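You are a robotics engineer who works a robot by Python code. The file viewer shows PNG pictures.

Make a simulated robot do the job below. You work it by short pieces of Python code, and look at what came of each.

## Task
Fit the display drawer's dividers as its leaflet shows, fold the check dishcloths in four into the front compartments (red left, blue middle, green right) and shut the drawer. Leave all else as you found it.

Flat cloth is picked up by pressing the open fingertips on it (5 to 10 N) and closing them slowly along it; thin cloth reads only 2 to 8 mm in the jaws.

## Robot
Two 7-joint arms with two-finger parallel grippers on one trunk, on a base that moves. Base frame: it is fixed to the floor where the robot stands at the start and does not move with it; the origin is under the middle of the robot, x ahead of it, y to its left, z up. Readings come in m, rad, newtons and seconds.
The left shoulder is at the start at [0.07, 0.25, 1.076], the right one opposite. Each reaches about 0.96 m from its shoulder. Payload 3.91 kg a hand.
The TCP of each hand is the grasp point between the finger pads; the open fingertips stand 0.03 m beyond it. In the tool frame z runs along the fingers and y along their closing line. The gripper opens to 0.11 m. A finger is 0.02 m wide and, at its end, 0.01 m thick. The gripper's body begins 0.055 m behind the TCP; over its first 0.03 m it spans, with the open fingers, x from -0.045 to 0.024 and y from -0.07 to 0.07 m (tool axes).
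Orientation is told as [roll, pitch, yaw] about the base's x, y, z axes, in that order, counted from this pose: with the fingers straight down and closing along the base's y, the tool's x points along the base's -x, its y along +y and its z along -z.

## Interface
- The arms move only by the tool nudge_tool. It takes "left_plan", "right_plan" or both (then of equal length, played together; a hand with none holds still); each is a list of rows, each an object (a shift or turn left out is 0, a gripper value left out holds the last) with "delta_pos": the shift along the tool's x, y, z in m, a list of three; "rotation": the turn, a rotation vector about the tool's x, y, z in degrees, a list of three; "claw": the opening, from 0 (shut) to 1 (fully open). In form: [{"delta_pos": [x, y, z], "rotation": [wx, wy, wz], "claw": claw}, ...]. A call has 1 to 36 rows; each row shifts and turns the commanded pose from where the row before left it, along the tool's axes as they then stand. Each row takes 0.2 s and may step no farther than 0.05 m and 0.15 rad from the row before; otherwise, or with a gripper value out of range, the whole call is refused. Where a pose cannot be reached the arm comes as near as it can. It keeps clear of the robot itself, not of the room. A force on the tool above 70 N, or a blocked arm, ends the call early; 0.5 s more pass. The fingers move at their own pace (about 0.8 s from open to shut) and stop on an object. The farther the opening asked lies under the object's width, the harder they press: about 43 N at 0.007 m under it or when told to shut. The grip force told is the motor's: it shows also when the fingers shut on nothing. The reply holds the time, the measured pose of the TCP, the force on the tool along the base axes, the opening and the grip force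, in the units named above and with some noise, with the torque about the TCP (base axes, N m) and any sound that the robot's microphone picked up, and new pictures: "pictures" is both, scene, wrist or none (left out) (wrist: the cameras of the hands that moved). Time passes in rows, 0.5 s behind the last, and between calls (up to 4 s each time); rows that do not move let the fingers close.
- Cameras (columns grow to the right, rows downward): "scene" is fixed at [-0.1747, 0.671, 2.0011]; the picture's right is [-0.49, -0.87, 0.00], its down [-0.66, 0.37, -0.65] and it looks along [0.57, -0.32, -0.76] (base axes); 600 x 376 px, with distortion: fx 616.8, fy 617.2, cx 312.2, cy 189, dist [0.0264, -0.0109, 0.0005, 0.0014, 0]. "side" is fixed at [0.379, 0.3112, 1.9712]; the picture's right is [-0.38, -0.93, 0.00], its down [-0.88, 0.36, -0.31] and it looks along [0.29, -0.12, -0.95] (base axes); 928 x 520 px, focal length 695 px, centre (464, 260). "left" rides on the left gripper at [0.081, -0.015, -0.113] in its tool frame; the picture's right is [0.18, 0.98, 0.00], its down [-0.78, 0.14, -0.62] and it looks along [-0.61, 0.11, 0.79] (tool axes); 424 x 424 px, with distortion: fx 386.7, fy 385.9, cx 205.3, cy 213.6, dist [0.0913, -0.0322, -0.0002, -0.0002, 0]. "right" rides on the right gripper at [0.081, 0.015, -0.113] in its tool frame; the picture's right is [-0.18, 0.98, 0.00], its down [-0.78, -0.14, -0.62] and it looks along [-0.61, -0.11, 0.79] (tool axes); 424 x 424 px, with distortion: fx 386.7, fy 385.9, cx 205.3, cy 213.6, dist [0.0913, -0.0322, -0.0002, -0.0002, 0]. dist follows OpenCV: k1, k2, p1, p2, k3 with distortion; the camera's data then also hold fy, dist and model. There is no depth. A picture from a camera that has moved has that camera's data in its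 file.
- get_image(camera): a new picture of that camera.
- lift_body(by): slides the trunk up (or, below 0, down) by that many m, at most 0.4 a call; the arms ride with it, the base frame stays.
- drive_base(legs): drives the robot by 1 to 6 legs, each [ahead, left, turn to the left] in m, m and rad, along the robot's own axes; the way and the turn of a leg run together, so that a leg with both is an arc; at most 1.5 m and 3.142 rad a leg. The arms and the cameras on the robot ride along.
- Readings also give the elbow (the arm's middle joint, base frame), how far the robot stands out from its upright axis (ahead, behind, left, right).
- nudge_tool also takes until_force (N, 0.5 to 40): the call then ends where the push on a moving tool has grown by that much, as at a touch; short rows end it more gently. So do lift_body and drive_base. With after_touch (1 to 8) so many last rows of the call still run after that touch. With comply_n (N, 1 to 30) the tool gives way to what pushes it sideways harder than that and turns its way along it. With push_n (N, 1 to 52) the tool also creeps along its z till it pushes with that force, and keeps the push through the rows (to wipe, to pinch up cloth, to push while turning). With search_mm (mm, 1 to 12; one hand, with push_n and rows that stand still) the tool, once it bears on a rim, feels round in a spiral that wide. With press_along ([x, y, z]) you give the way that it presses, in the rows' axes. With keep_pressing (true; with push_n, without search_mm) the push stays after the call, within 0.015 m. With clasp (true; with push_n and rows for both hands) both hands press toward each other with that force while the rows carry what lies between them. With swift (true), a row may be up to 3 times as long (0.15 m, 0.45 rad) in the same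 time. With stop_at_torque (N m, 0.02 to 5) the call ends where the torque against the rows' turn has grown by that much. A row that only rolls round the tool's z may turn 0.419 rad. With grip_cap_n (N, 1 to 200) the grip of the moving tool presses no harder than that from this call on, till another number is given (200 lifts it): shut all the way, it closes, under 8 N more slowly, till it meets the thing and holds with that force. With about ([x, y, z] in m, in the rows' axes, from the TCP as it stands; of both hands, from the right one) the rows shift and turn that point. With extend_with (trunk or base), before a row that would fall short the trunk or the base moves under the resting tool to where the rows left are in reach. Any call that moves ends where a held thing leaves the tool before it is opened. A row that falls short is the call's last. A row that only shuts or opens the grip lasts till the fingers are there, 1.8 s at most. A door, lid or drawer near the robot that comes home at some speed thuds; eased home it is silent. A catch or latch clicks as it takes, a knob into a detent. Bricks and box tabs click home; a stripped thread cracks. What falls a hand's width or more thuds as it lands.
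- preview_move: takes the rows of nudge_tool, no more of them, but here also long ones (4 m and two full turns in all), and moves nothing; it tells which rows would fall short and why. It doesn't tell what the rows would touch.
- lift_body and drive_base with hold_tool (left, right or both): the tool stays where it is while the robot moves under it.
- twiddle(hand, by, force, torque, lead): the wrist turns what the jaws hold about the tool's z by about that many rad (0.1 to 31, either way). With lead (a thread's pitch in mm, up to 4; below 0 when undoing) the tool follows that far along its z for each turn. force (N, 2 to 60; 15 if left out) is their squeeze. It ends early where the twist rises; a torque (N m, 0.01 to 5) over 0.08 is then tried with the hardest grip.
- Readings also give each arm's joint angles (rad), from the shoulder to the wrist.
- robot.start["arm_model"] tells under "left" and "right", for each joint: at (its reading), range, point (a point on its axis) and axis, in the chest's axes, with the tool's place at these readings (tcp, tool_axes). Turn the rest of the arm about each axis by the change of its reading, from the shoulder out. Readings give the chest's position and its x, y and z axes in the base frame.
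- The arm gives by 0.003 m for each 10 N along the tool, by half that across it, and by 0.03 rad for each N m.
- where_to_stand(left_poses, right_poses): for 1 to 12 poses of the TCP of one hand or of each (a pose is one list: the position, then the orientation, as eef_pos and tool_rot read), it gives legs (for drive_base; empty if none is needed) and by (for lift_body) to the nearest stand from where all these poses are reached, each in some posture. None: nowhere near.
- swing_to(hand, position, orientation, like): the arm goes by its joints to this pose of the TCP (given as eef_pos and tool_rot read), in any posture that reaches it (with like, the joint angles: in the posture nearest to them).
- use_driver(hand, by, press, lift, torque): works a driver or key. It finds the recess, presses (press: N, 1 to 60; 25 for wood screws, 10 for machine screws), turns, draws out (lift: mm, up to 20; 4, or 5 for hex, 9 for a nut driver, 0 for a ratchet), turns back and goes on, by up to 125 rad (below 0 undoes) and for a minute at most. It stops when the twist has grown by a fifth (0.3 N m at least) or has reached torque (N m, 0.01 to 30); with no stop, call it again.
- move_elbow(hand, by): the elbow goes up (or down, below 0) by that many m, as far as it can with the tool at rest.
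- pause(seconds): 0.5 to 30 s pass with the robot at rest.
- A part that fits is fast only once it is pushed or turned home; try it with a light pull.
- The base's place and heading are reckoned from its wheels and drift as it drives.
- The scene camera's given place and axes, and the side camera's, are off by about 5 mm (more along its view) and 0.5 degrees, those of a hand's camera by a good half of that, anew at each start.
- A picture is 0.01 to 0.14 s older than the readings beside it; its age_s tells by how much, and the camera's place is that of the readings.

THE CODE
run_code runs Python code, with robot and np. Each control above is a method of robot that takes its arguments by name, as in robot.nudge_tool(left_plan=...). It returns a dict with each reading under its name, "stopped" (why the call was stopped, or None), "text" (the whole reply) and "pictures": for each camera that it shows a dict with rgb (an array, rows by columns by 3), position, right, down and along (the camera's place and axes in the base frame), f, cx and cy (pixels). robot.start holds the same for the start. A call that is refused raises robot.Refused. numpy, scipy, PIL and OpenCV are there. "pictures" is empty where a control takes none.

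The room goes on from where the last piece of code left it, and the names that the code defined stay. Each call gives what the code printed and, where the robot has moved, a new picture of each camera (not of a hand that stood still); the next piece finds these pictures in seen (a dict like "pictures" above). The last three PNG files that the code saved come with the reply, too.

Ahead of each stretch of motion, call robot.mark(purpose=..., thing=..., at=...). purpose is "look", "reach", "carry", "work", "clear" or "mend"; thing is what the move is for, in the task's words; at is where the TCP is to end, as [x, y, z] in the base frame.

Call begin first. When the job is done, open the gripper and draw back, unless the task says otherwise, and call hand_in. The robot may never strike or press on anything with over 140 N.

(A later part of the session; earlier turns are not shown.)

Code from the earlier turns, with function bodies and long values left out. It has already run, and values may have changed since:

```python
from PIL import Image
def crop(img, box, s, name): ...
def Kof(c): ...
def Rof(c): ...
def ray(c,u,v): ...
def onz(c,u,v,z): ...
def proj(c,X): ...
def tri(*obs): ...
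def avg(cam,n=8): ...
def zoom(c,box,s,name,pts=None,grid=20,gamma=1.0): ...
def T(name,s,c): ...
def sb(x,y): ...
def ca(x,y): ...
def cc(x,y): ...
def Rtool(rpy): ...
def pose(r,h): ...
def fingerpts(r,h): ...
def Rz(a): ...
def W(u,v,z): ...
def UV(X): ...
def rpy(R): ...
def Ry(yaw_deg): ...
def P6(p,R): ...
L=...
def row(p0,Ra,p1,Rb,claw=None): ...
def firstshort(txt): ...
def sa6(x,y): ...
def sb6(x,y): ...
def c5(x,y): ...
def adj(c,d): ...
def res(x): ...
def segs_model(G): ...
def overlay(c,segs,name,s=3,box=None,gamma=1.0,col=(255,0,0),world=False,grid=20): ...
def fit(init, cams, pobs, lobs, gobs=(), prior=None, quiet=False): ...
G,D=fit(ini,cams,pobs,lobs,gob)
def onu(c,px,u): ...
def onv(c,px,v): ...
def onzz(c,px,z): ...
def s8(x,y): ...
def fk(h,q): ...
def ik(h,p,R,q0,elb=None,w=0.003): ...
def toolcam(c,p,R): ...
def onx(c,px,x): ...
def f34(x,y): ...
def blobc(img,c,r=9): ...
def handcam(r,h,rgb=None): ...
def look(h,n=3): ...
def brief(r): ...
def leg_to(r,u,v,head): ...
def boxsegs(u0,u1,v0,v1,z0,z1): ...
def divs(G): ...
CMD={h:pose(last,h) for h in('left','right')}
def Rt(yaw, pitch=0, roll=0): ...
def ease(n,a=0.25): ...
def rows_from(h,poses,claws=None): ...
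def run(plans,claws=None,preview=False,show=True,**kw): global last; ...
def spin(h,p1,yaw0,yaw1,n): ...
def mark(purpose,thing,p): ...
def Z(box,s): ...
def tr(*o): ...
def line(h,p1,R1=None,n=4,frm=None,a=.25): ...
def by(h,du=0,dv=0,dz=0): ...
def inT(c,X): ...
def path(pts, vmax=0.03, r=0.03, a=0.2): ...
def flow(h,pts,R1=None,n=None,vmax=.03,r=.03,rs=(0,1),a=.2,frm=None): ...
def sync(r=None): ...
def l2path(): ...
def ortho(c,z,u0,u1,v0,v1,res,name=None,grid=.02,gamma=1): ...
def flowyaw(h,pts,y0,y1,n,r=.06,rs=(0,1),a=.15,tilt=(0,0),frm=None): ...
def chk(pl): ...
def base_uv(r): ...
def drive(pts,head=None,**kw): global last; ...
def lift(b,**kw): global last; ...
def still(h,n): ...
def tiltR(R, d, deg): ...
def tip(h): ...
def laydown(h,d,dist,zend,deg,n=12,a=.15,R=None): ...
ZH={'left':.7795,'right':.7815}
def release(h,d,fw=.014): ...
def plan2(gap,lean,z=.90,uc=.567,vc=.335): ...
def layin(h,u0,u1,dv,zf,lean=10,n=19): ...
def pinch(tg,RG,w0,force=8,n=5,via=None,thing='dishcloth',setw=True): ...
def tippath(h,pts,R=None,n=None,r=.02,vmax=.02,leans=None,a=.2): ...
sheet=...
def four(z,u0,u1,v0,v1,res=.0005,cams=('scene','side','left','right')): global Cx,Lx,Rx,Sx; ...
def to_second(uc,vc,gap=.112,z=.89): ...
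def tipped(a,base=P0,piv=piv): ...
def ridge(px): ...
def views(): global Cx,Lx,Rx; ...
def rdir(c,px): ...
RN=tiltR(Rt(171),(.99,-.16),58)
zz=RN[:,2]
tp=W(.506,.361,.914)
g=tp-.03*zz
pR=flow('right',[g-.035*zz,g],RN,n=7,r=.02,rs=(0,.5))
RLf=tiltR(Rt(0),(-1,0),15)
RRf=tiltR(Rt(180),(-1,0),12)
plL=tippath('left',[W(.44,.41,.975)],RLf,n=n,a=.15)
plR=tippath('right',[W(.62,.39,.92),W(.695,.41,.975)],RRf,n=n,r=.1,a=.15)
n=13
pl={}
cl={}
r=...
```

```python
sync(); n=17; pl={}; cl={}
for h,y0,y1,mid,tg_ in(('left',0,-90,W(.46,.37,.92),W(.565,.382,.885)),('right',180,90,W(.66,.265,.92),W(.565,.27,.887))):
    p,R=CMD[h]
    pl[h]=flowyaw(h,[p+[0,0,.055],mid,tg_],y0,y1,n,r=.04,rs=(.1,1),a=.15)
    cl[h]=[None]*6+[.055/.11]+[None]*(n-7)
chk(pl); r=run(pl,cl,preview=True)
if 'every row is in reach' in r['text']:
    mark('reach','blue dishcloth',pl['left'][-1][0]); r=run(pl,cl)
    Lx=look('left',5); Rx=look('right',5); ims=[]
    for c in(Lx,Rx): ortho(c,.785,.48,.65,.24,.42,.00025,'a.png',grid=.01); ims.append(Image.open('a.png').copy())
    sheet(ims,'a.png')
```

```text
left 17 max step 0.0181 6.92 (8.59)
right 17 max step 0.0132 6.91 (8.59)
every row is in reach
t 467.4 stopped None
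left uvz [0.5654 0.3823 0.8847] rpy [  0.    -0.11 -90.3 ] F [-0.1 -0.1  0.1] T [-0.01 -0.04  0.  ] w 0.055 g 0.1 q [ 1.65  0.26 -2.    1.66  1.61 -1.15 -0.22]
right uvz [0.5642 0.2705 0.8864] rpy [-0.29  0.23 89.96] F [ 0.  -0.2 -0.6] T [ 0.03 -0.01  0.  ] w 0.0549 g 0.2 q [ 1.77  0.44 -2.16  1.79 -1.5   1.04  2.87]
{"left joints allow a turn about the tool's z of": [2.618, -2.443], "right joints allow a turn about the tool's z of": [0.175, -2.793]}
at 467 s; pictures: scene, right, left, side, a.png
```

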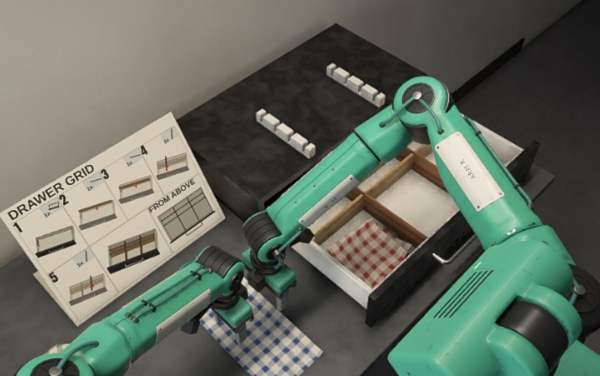

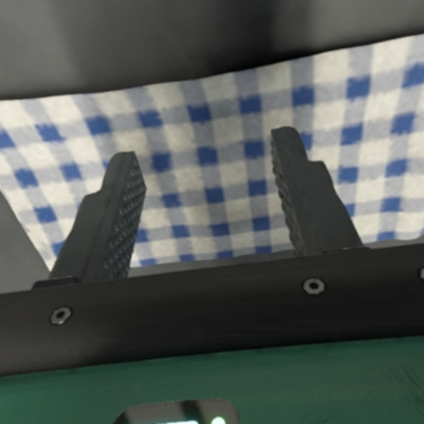

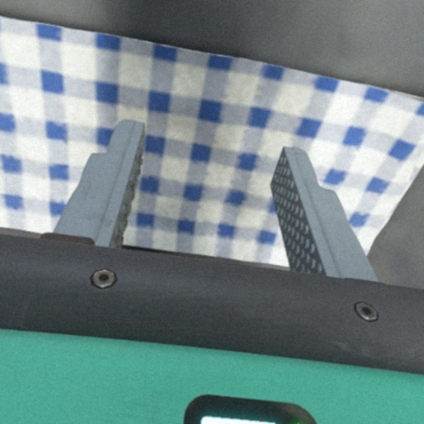

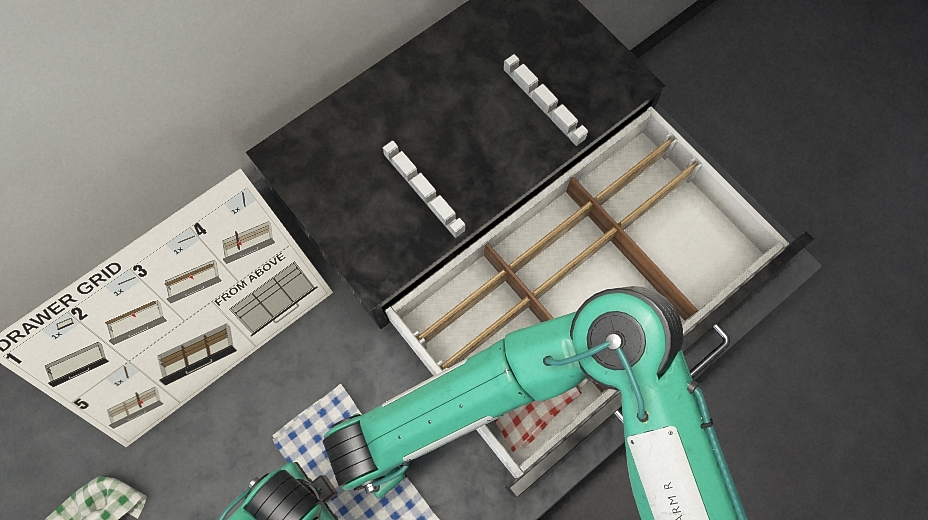

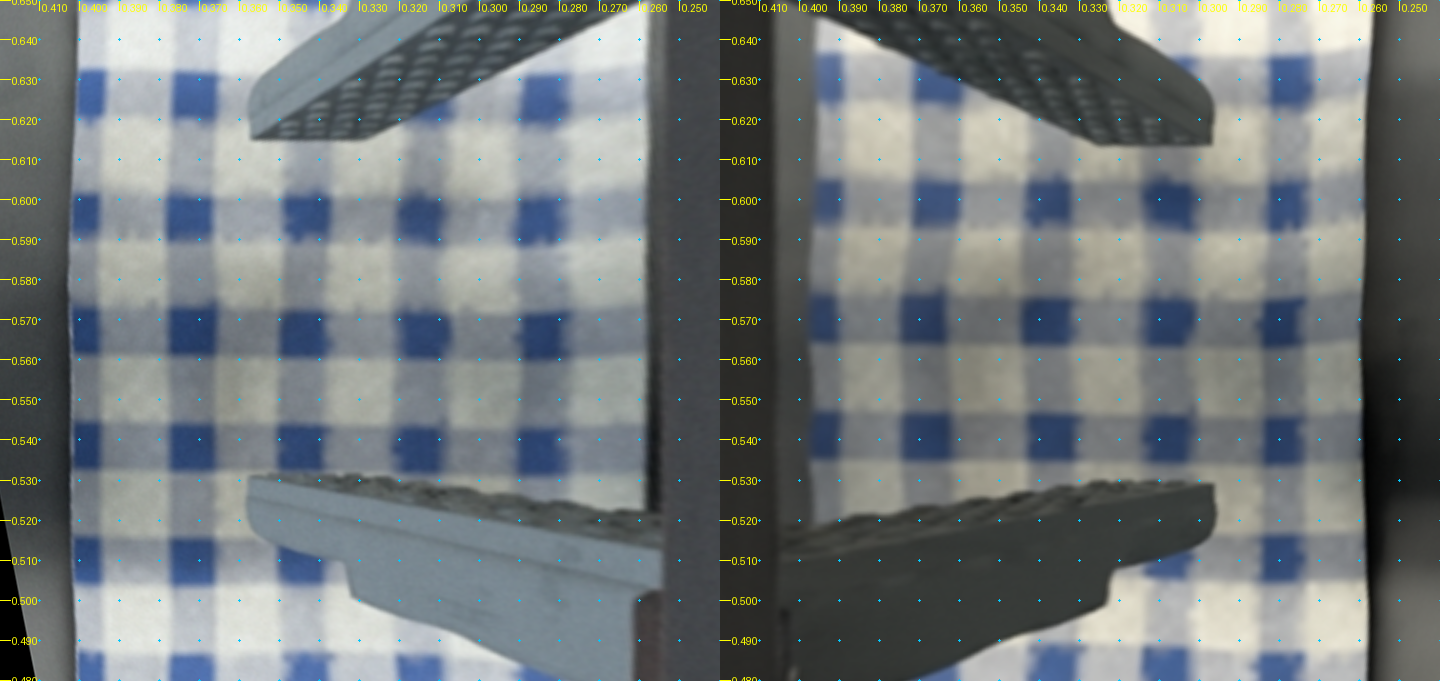

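```python
tg={'left':W(.561,.381,.8185),'right':W(.564,.2755,.8205)}
r=pinch(tg,{'left':Rt(-90),'right':Rt(90)},.055,force=8,n=5,thing='blue dishcloth')
Lx=look('left',5); Rx=look('right',5)
sheet([Image.fromarray(Lx['rgb']).crop((140,70,290,220)).resize((700,700),Image.BICUBIC),Image.fromarray(Rx['rgb']).crop((125,70,275,220)).resize((700,700),Image.BICUBIC)],'b.png')
```

```text
t 477.3 stopped None
left uvz [0.5614 0.381  0.8115] rpy [  0.17  -0.06 -90.01] F [-1.  -0.5  7.5] T [ 0.05 -0.04  0.  ] w 0.0074 g 11.6 q [ 1.53  0.23 -2.05  1.58  1.51 -1.08 -0.2 ]
right uvz [0.5646 0.2769 0.8128] rpy [-0.34 -0.29 89.9 ] F [0.8 0.5 8.1] T [ 0.09 -0.01 -0.01] w 0.003 g 43.4 q [ 1.63  0.39 -2.19  1.7  -1.6   0.96  2.89]
{"left joints allow a turn about the tool's z of": [2.618, -2.443], "right joints allow a turn about the tool's z of": [0.0, -2.793]}
at 477 s; pictures: scene, right, left, side, b.png
```

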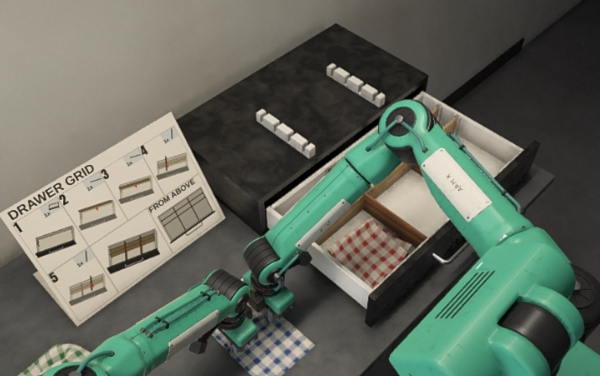

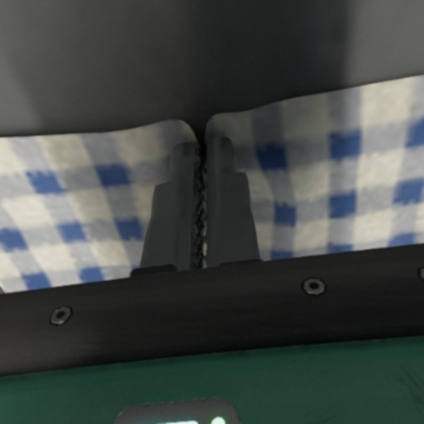

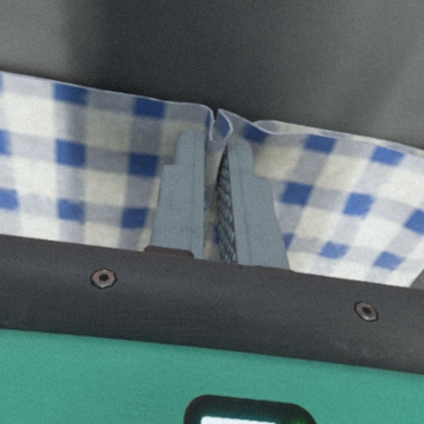

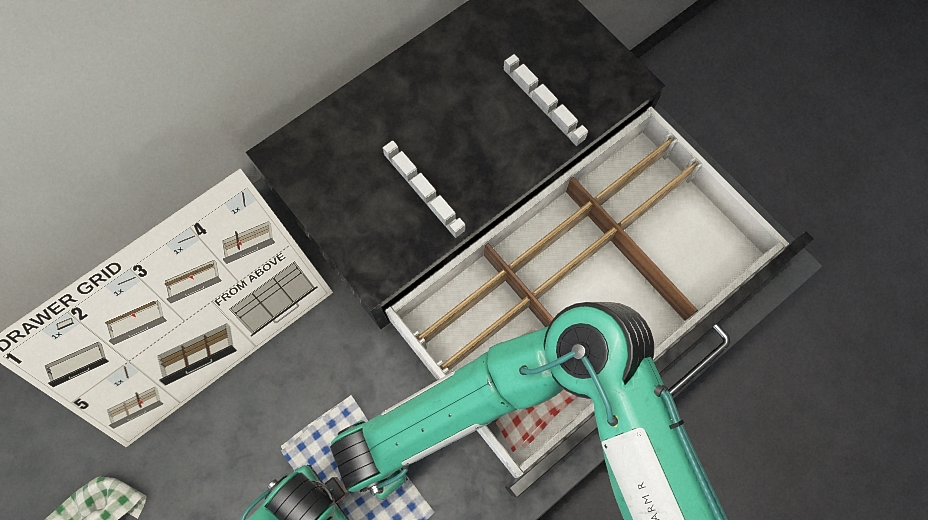

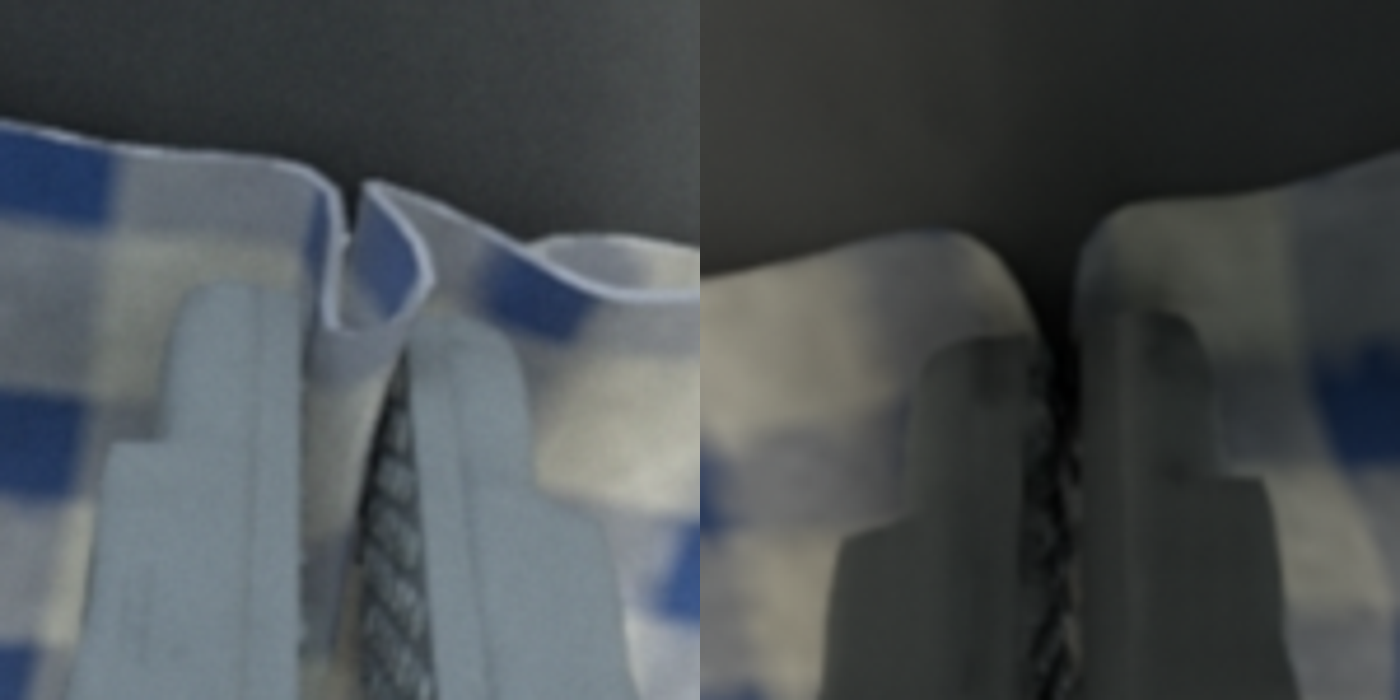

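```python
import inspect
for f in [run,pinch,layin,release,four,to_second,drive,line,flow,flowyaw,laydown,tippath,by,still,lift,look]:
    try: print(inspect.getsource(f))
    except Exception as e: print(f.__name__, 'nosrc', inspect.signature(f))
L=robot.get_image('left')['pictures']['left']; R_=robot.get_image('right')['pictures']['right']
from PIL import Image
im=np.hstack([L['rgb'],R_['rgb']])
Image.fromarray(im).resize((1696,848),Image.LANCZOS).save('lr.png')
```

```text
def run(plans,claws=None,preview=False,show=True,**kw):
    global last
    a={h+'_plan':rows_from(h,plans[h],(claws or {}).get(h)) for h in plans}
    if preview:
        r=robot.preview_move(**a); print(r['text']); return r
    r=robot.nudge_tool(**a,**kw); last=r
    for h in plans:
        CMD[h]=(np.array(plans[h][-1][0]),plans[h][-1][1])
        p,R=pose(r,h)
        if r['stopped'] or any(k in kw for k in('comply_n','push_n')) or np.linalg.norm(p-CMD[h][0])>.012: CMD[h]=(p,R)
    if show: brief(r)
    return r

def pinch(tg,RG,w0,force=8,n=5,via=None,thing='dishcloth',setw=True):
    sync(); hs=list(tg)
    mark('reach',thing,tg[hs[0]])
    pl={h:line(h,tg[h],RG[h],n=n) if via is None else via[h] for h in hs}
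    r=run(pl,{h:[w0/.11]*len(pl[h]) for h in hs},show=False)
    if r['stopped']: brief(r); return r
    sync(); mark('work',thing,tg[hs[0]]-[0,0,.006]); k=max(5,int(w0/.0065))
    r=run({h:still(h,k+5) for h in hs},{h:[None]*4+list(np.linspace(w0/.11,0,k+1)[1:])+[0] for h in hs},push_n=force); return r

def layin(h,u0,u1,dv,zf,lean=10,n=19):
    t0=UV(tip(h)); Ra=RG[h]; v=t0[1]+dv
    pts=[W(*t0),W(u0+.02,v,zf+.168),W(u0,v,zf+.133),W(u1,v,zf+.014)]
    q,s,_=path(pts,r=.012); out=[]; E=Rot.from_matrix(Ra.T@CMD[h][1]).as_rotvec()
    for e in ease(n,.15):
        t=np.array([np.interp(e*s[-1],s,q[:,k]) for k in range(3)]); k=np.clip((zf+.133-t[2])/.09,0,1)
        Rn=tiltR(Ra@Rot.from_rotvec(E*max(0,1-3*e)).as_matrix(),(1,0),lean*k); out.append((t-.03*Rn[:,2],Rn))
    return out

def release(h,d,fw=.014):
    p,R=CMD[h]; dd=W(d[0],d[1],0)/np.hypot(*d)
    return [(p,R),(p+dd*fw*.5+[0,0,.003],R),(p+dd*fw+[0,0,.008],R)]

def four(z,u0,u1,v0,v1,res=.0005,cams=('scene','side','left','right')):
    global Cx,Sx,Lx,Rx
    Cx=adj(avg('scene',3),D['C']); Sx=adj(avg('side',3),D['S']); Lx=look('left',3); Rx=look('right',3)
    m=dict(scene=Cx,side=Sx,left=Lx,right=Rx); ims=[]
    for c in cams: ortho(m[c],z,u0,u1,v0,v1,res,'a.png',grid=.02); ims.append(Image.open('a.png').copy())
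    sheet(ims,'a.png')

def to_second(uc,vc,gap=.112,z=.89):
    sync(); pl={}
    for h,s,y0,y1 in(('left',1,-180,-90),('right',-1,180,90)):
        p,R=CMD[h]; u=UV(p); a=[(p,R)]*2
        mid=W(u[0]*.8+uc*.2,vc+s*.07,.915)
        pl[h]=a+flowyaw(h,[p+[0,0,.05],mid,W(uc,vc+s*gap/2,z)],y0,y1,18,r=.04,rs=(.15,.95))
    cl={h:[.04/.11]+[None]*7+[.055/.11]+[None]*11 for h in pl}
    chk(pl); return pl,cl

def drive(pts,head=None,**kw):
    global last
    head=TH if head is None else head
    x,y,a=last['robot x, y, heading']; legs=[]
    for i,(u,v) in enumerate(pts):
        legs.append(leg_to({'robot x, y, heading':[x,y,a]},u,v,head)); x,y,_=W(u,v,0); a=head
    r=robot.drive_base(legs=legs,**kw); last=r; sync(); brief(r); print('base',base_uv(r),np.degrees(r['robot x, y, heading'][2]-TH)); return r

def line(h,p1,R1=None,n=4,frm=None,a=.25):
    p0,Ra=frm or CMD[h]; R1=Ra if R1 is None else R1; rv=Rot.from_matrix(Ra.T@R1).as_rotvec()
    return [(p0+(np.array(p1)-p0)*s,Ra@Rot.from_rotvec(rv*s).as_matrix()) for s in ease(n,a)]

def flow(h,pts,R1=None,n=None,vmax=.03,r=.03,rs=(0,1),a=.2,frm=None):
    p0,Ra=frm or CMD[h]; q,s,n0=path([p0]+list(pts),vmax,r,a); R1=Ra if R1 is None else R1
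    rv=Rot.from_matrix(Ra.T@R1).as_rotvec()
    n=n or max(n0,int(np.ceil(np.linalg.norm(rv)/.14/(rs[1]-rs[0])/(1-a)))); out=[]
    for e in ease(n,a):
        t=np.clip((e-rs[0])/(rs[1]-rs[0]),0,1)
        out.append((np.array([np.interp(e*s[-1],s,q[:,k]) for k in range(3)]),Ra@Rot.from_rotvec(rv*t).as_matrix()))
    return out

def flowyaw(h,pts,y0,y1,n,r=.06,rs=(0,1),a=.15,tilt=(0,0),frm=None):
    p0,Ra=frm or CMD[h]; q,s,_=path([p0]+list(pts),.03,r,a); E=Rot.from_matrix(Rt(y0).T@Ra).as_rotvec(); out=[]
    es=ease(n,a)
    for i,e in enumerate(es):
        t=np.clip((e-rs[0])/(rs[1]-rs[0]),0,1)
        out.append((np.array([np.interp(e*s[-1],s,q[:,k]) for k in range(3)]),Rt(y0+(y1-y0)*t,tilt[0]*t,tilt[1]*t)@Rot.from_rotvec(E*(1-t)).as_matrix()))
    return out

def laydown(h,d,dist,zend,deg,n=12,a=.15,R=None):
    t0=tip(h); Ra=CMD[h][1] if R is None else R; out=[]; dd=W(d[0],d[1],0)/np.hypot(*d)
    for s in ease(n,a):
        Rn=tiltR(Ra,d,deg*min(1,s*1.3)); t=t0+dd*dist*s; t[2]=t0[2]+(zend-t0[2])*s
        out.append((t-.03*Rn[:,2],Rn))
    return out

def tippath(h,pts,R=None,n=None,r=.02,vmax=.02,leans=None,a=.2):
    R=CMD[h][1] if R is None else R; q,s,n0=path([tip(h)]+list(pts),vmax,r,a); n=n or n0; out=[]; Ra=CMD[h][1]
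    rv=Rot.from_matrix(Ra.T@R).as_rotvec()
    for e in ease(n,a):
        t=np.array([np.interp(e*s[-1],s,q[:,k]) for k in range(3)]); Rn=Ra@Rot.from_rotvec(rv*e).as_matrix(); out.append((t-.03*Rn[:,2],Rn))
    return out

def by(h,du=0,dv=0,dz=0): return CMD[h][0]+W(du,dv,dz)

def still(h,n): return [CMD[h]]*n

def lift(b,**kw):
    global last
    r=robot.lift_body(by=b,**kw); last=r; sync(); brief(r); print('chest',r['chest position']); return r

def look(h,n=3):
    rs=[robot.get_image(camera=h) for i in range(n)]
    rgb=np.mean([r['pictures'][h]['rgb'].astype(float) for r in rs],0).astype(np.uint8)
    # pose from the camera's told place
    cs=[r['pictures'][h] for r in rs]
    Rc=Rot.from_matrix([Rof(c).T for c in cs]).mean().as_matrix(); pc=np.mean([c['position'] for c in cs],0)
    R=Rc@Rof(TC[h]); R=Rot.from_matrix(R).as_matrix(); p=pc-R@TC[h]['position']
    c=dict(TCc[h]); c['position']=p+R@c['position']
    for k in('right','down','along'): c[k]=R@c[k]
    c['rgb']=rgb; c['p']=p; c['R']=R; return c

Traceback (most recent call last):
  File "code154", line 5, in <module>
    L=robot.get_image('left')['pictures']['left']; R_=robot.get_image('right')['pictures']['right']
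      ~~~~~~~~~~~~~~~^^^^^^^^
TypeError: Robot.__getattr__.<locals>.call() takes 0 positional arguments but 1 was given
at 477 s; pictures: none, as the robot has not moved
```

```python
L=look('left',4); R_=look('right',4)
from PIL import Image
im=np.hstack([L['rgb'],R_['rgb']])
Image.fromarray(im).resize((1696,848),Image.LANCZOS).save('lr.png')
Cx=adj(avg('scene',4),D['C']); Sx=adj(avg('side',4),D['S'])
ims=[]
for c in (Cx,Sx):
    ortho(c,.785,.38,.76,.2,.46,.0005,'a.png',grid=.02); ims.append(Image.open('a.png').copy())
sheet(ims,'a.png')
```

```text
at 477 s; pictures: lr.png, a.png
```

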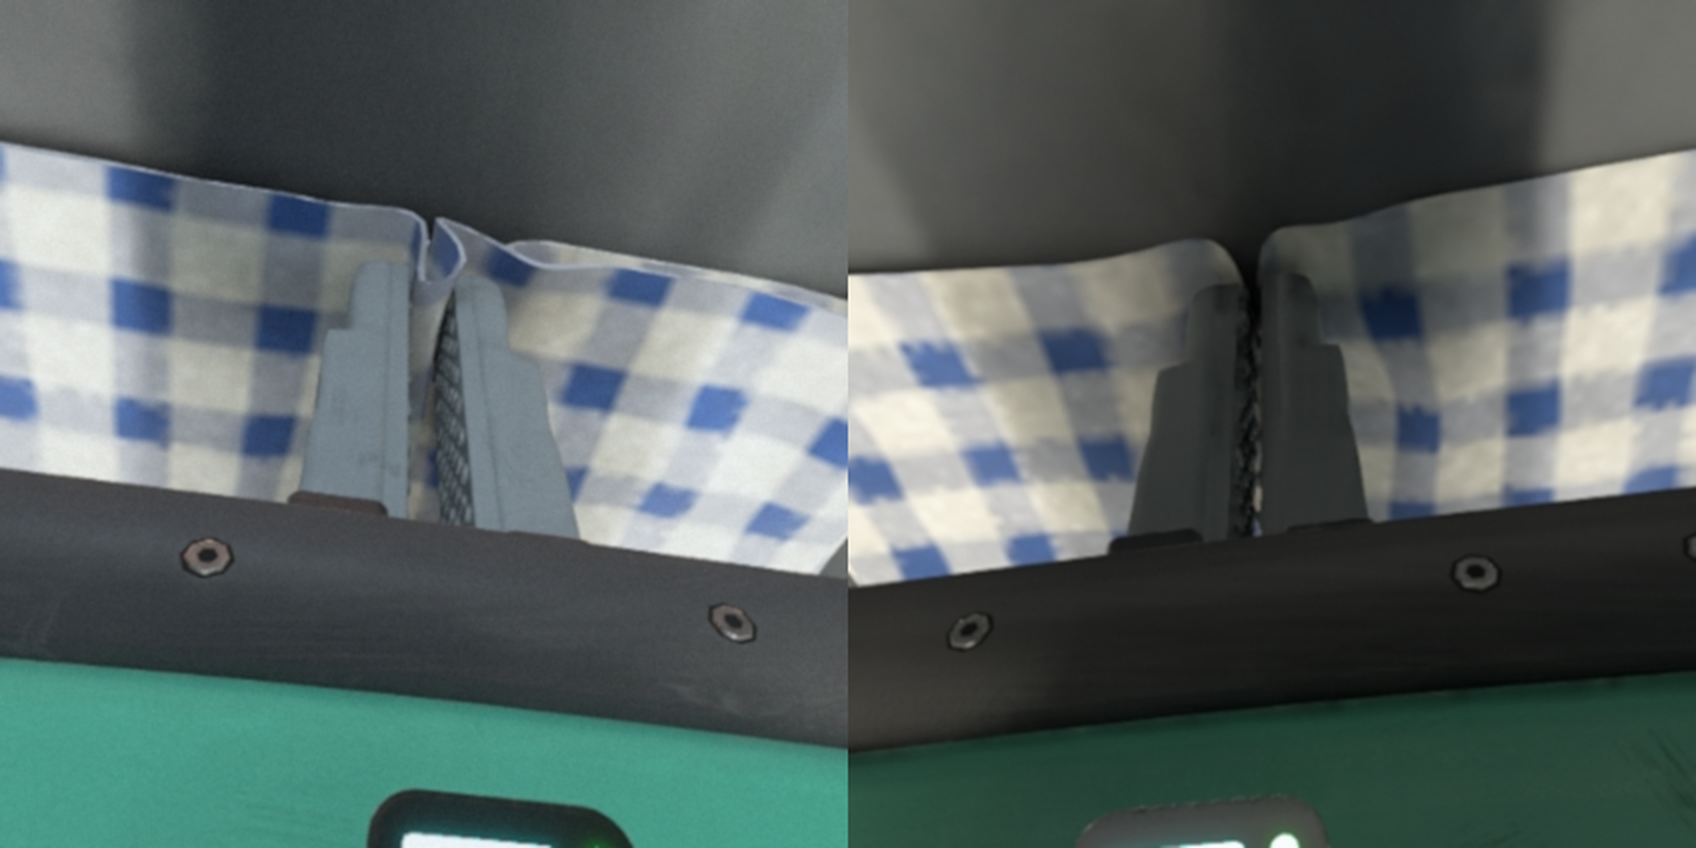

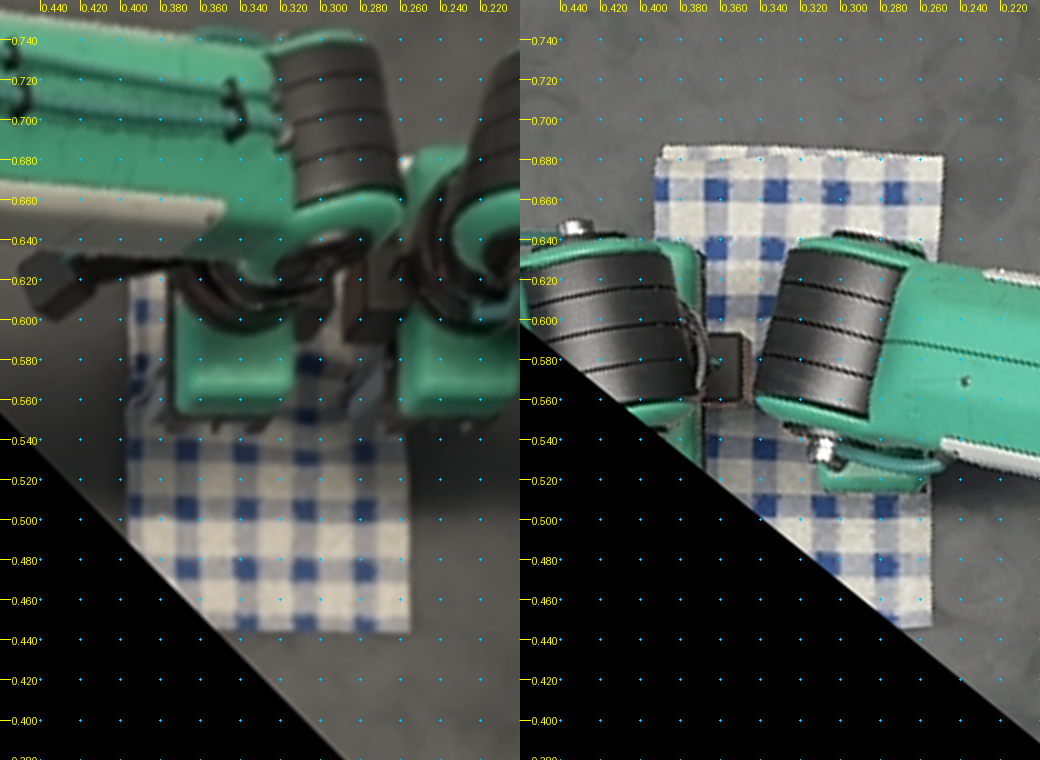

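```python
L=look('left',10)
zoom(L,(160,80,300,220),7,'z.png',gamma=.7)
```

```text
at 477 s; pictures: z.png
```

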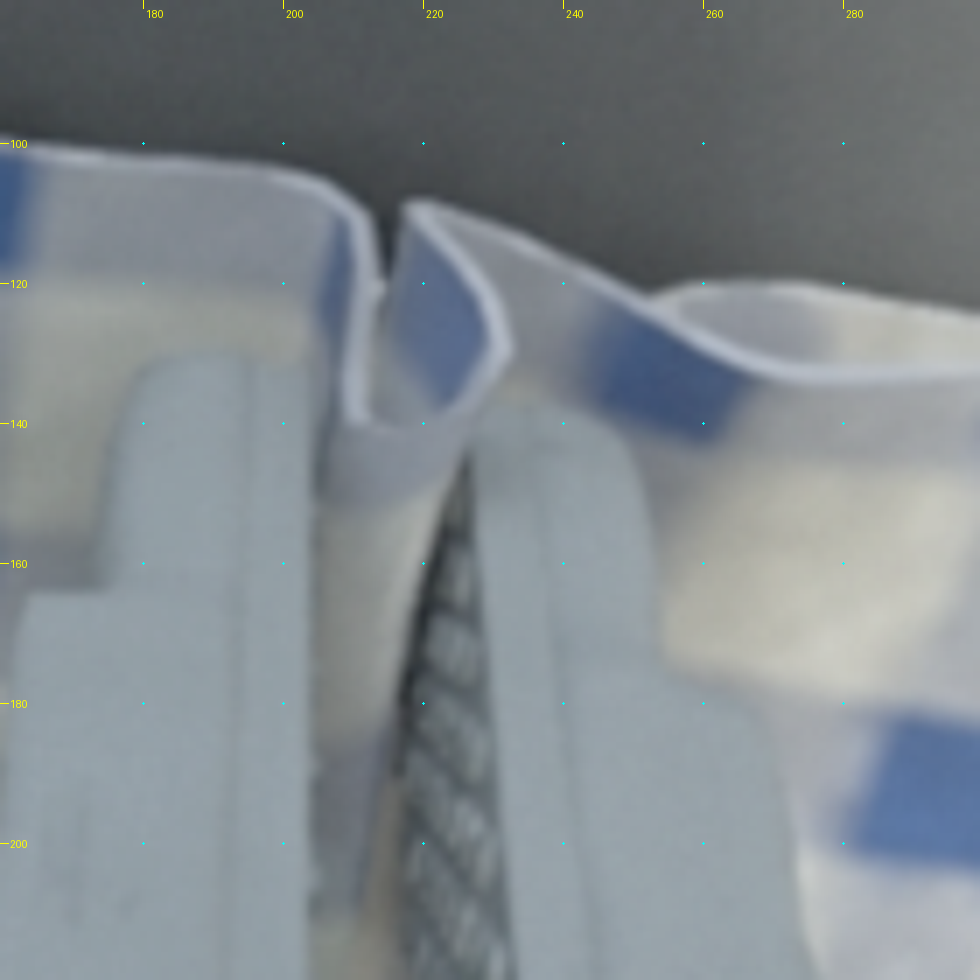

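```python
sync()
for h in('left','right'): print(h,UV(CMD[h][0]))
RG={'left':Rt(-90),'right':Rt(90)}
tg={'left':W(.5614,.381,.85),'right':W(.5646,.2769,.852)}
mark('work','blue dishcloth',tg['left'])
pl={h:[(CMD[h][0]+[0,0,.001],CMD[h][1])]*2+line(h,tg[h],RG[h],n=6,frm=(CMD[h][0]+[0,0,.001],CMD[h][1])) for h in tg}
r=run(pl,{h:[0]*8 for h in pl})
L=look('left',4); R_=look('right',4)
im=np.hstack([L['rgb'],R_['rgb']])
Image.fromarray(im).resize((1696,848),Image.LANCZOS).save('lr.png')
```

```text
left [0.5614 0.381  0.8115]
right [0.5646 0.2769 0.8128]
t 479.5 stopped None
left uvz [0.561  0.3815 0.8465] rpy [  0.     0.11 -90.01] F [ 0.1 -0.1  0. ] T [-0.02  0.02  0.  ] w 0.0035 g 42.6 q [ 1.58  0.25 -2.02  1.63  1.54 -1.13 -0.2 ]
right uvz [0.5644 0.2761 0.8484] rpy [ 0.4   0.11 89.9 ] F [-0.3 -0.3 -0.2] T [ 0.04 -0.03  0.  ] w 0.003 g 44.1 q [ 1.69  0.41 -2.16  1.74 -1.55  1.02  2.88]
{"left joints allow a turn about the tool's z of": [2.618, -2.443], "right joints allow a turn about the tool's z of": [0.175, -2.793]}
at 480 s; pictures: scene, right, left, side, lr.png
```

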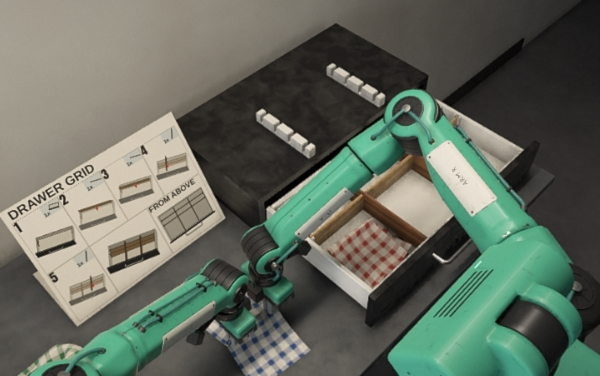

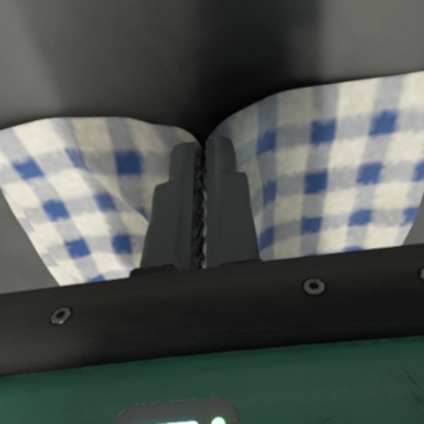

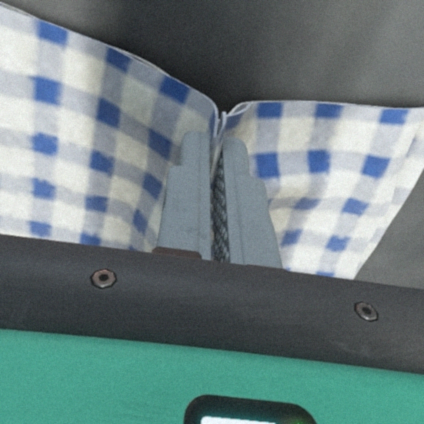

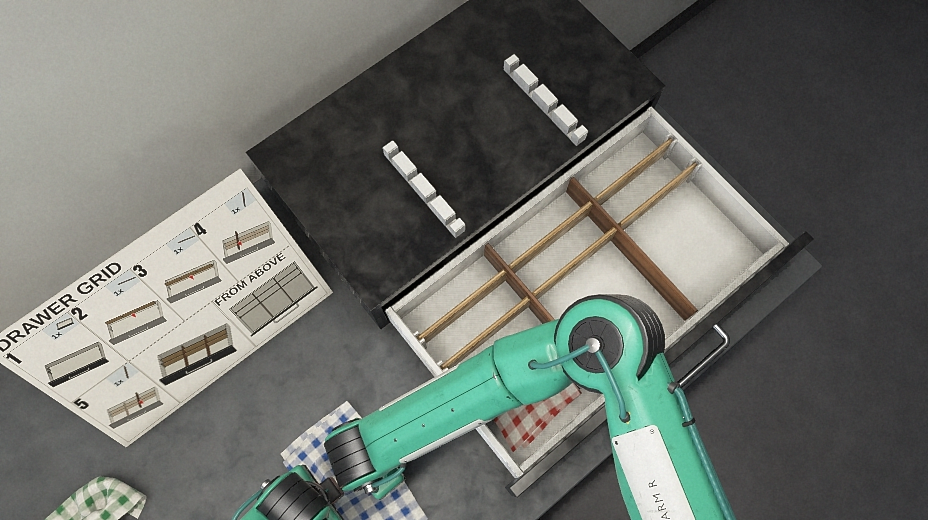

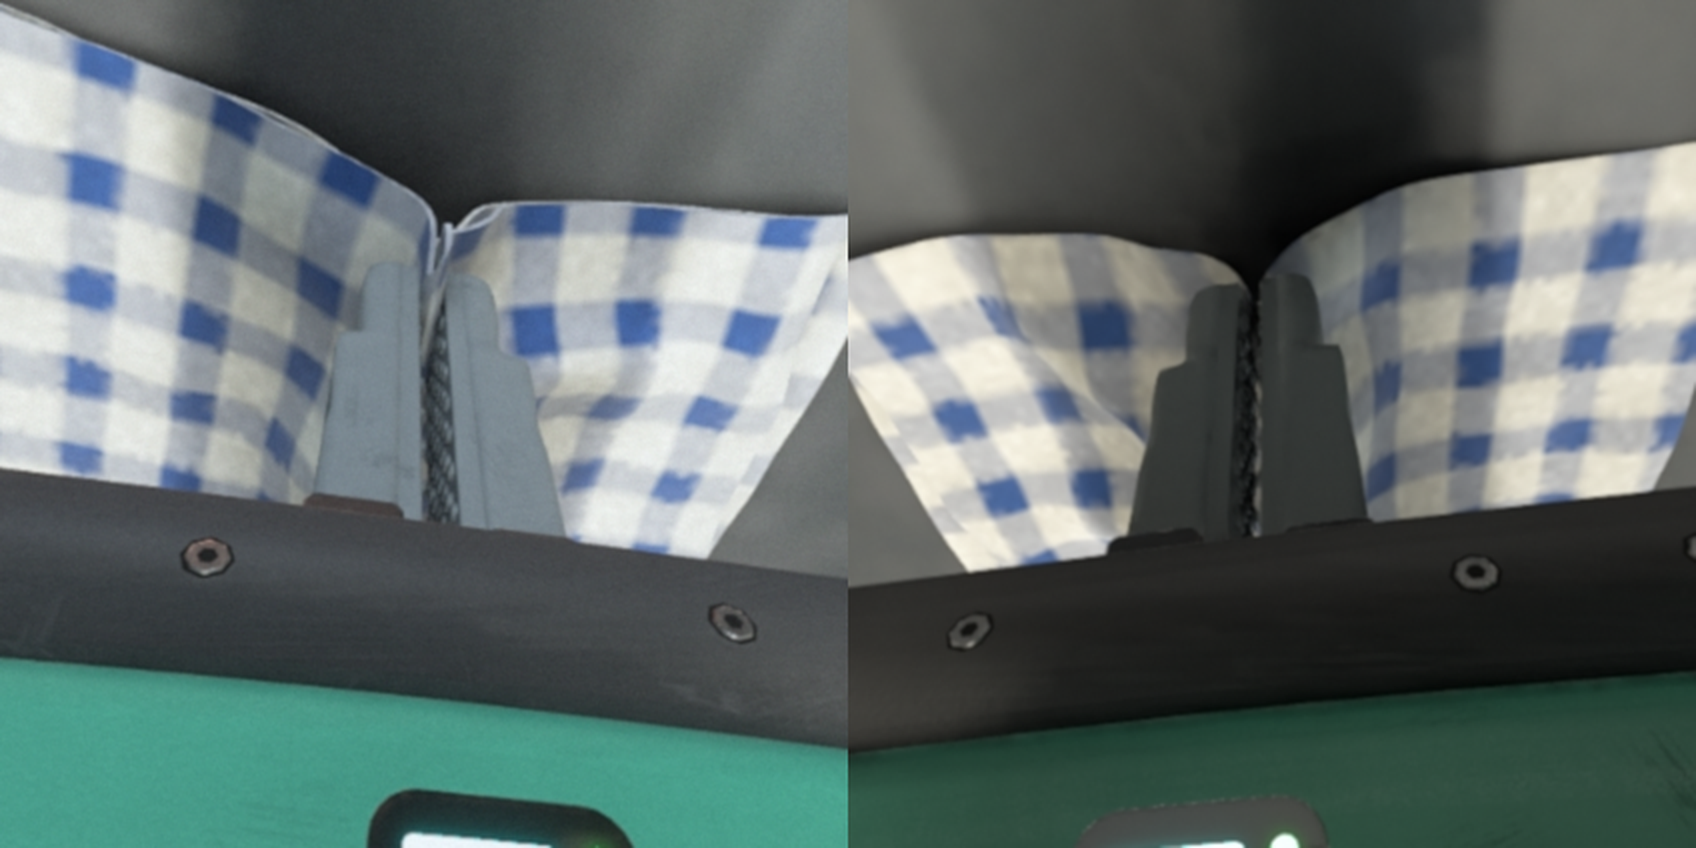

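```python
tg={'left':W(.561,.3815,1.06),'right':W(.5645,.2765,1.062)}
pl={h:line(h,tg[h],RG[h],n=12) for h in tg}
r=run(pl,preview=True)
if 'every row is in reach' in r['text']:
    mark('work','blue dishcloth',tg['left'])
    r=run(pl,{h:[0]*12 for h in pl})
    L=look('left',4); R_=look('right',4)
    im=np.hstack([L['rgb'],R_['rgb']])
    Image.fromarray(im).resize((1696,848),Image.LANCZOS).save('lr.png')
    Cx=adj(avg('scene',4),D['C']); zoom(Cx,(150,200,370,376),5,'z.png')
```

```text
every row is in reach
t 482.2 stopped None
left uvz [0.5613 0.3822 1.0561] rpy [ -0.11   0.11 -89.9 ] F [ 0.  -0.2 -0.2] T [ 0.01  0.02 -0.01] w 0.0035 g 42.3 q [ 1.87  0.32 -1.82  1.72  1.83 -1.39 -0.24]
right uvz [0.5653 0.2764 1.0587] rpy [ 0.52  0.11 89.9 ] F [ 0.  -0.2 -0.5] T [0.04 0.02 0.  ] w 0.003 g 43.1 q [ 1.99  0.5  -1.98  1.82 -1.25  1.31  2.79]
{"left joints allow a turn about the tool's z of": [2.618, -2.443], "right joints allow a turn about the tool's z of": [0.524, -2.793]}
at 484 s; pictures: scene, right, left, side, lr.png, z.png
```

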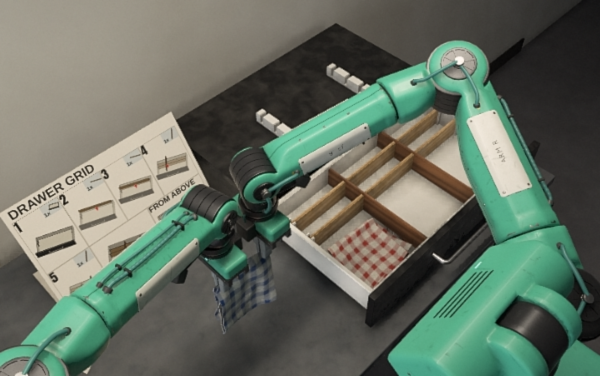

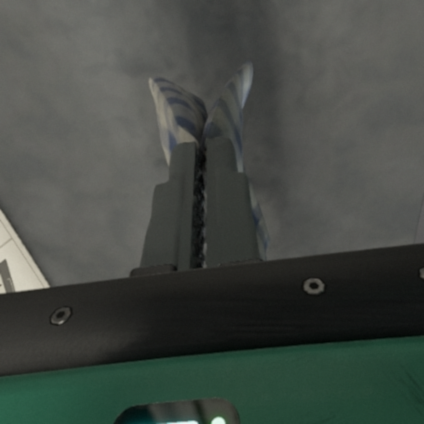

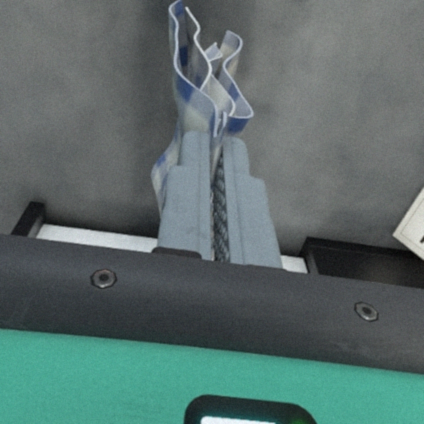

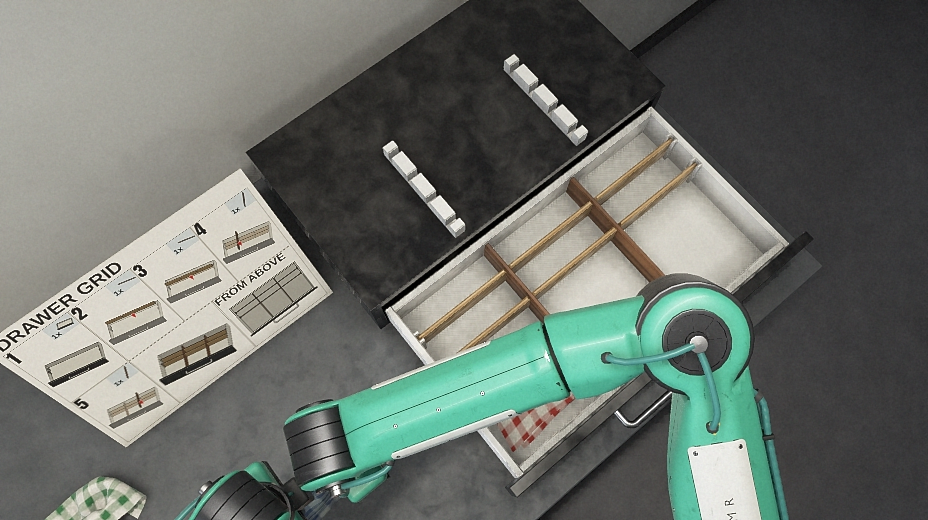

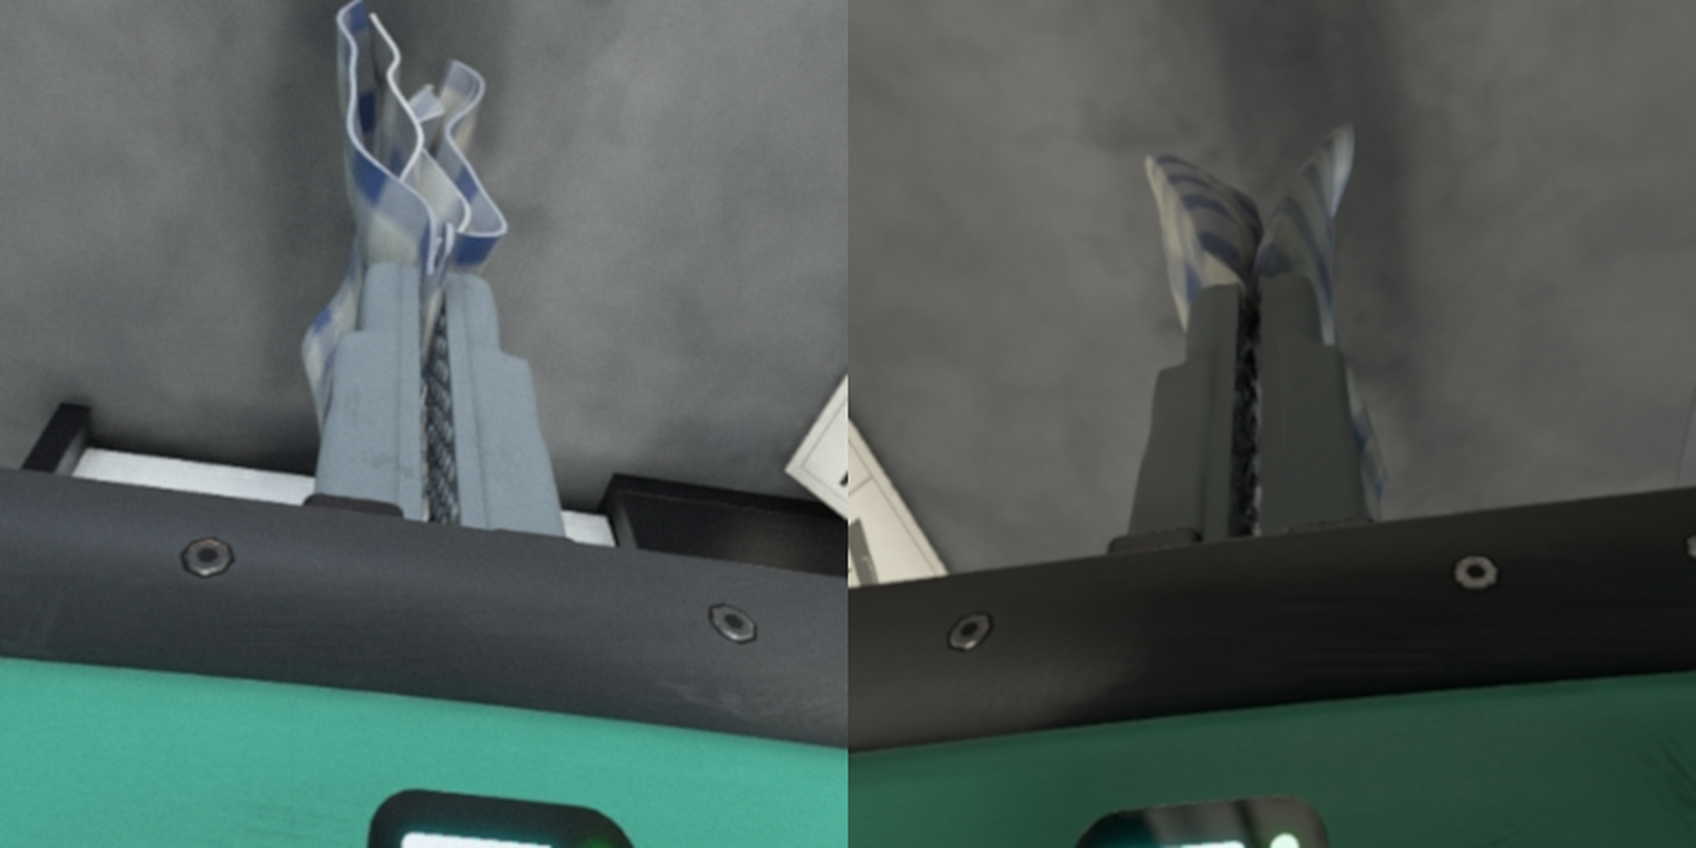

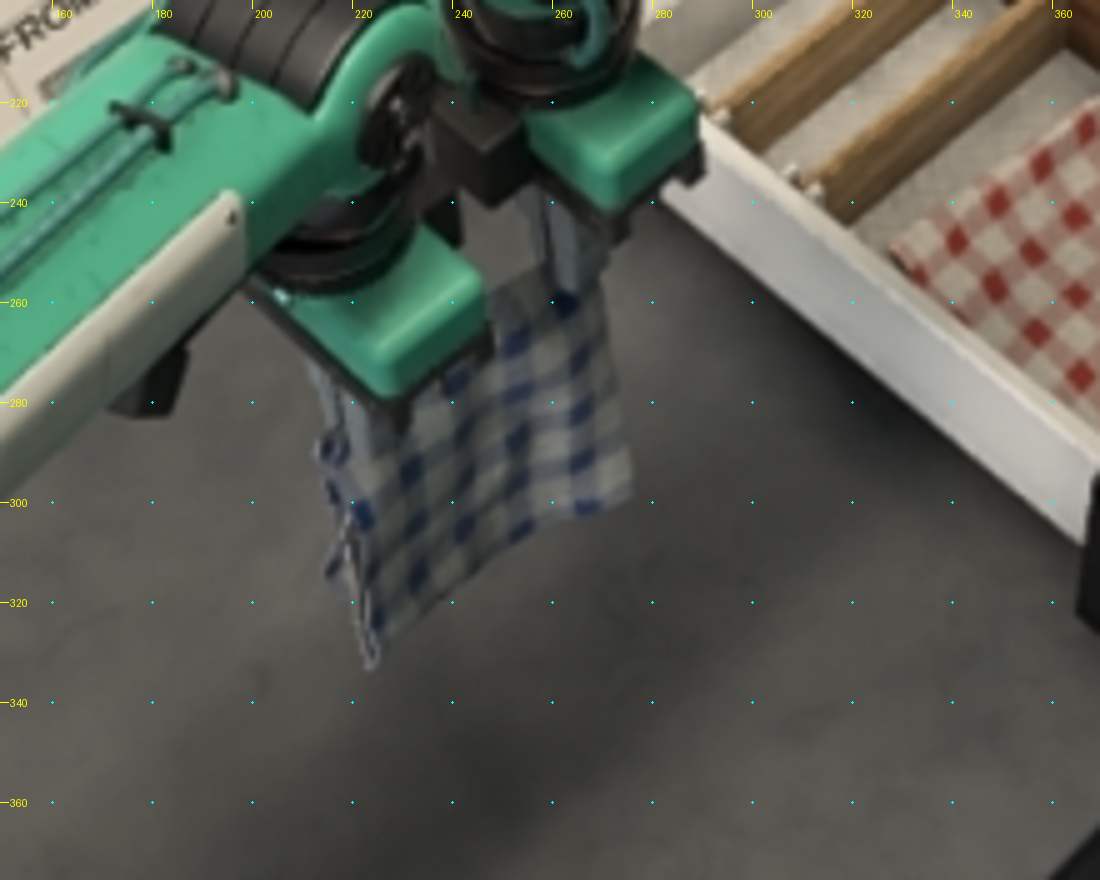

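```python
mark('carry','blue dishcloth',W(.46,-.12,1.056))
r=drive([(-.085,-.137)])
four(.872,.36,.66,-.34,-.02,.0006)
```

```text
t 486.7 stopped None
left uvz [ 0.4571 -0.1146  1.0555] rpy [ -0.11   0.   -90.64] F [-0.1  0.2 -0.5] T [-0.05 -0.    0.  ] w 0.0035 g 42.7 q [ 1.87  0.32 -1.82  1.72  1.83 -1.39 -0.24]
right uvz [ 0.4605 -0.2201  1.0586] rpy [ 0.52  0.23 89.21] F [-0.  -0.1 -0.6] T [0.03 0.01 0.01] w 0.003 g 43.0 q [ 1.99  0.5  -1.98  1.82 -1.25  1.31  2.79]
base [-0.0943 -0.1233] -0.11300659212121517
at 487 s; pictures: scene, right, left, side, a.png
```

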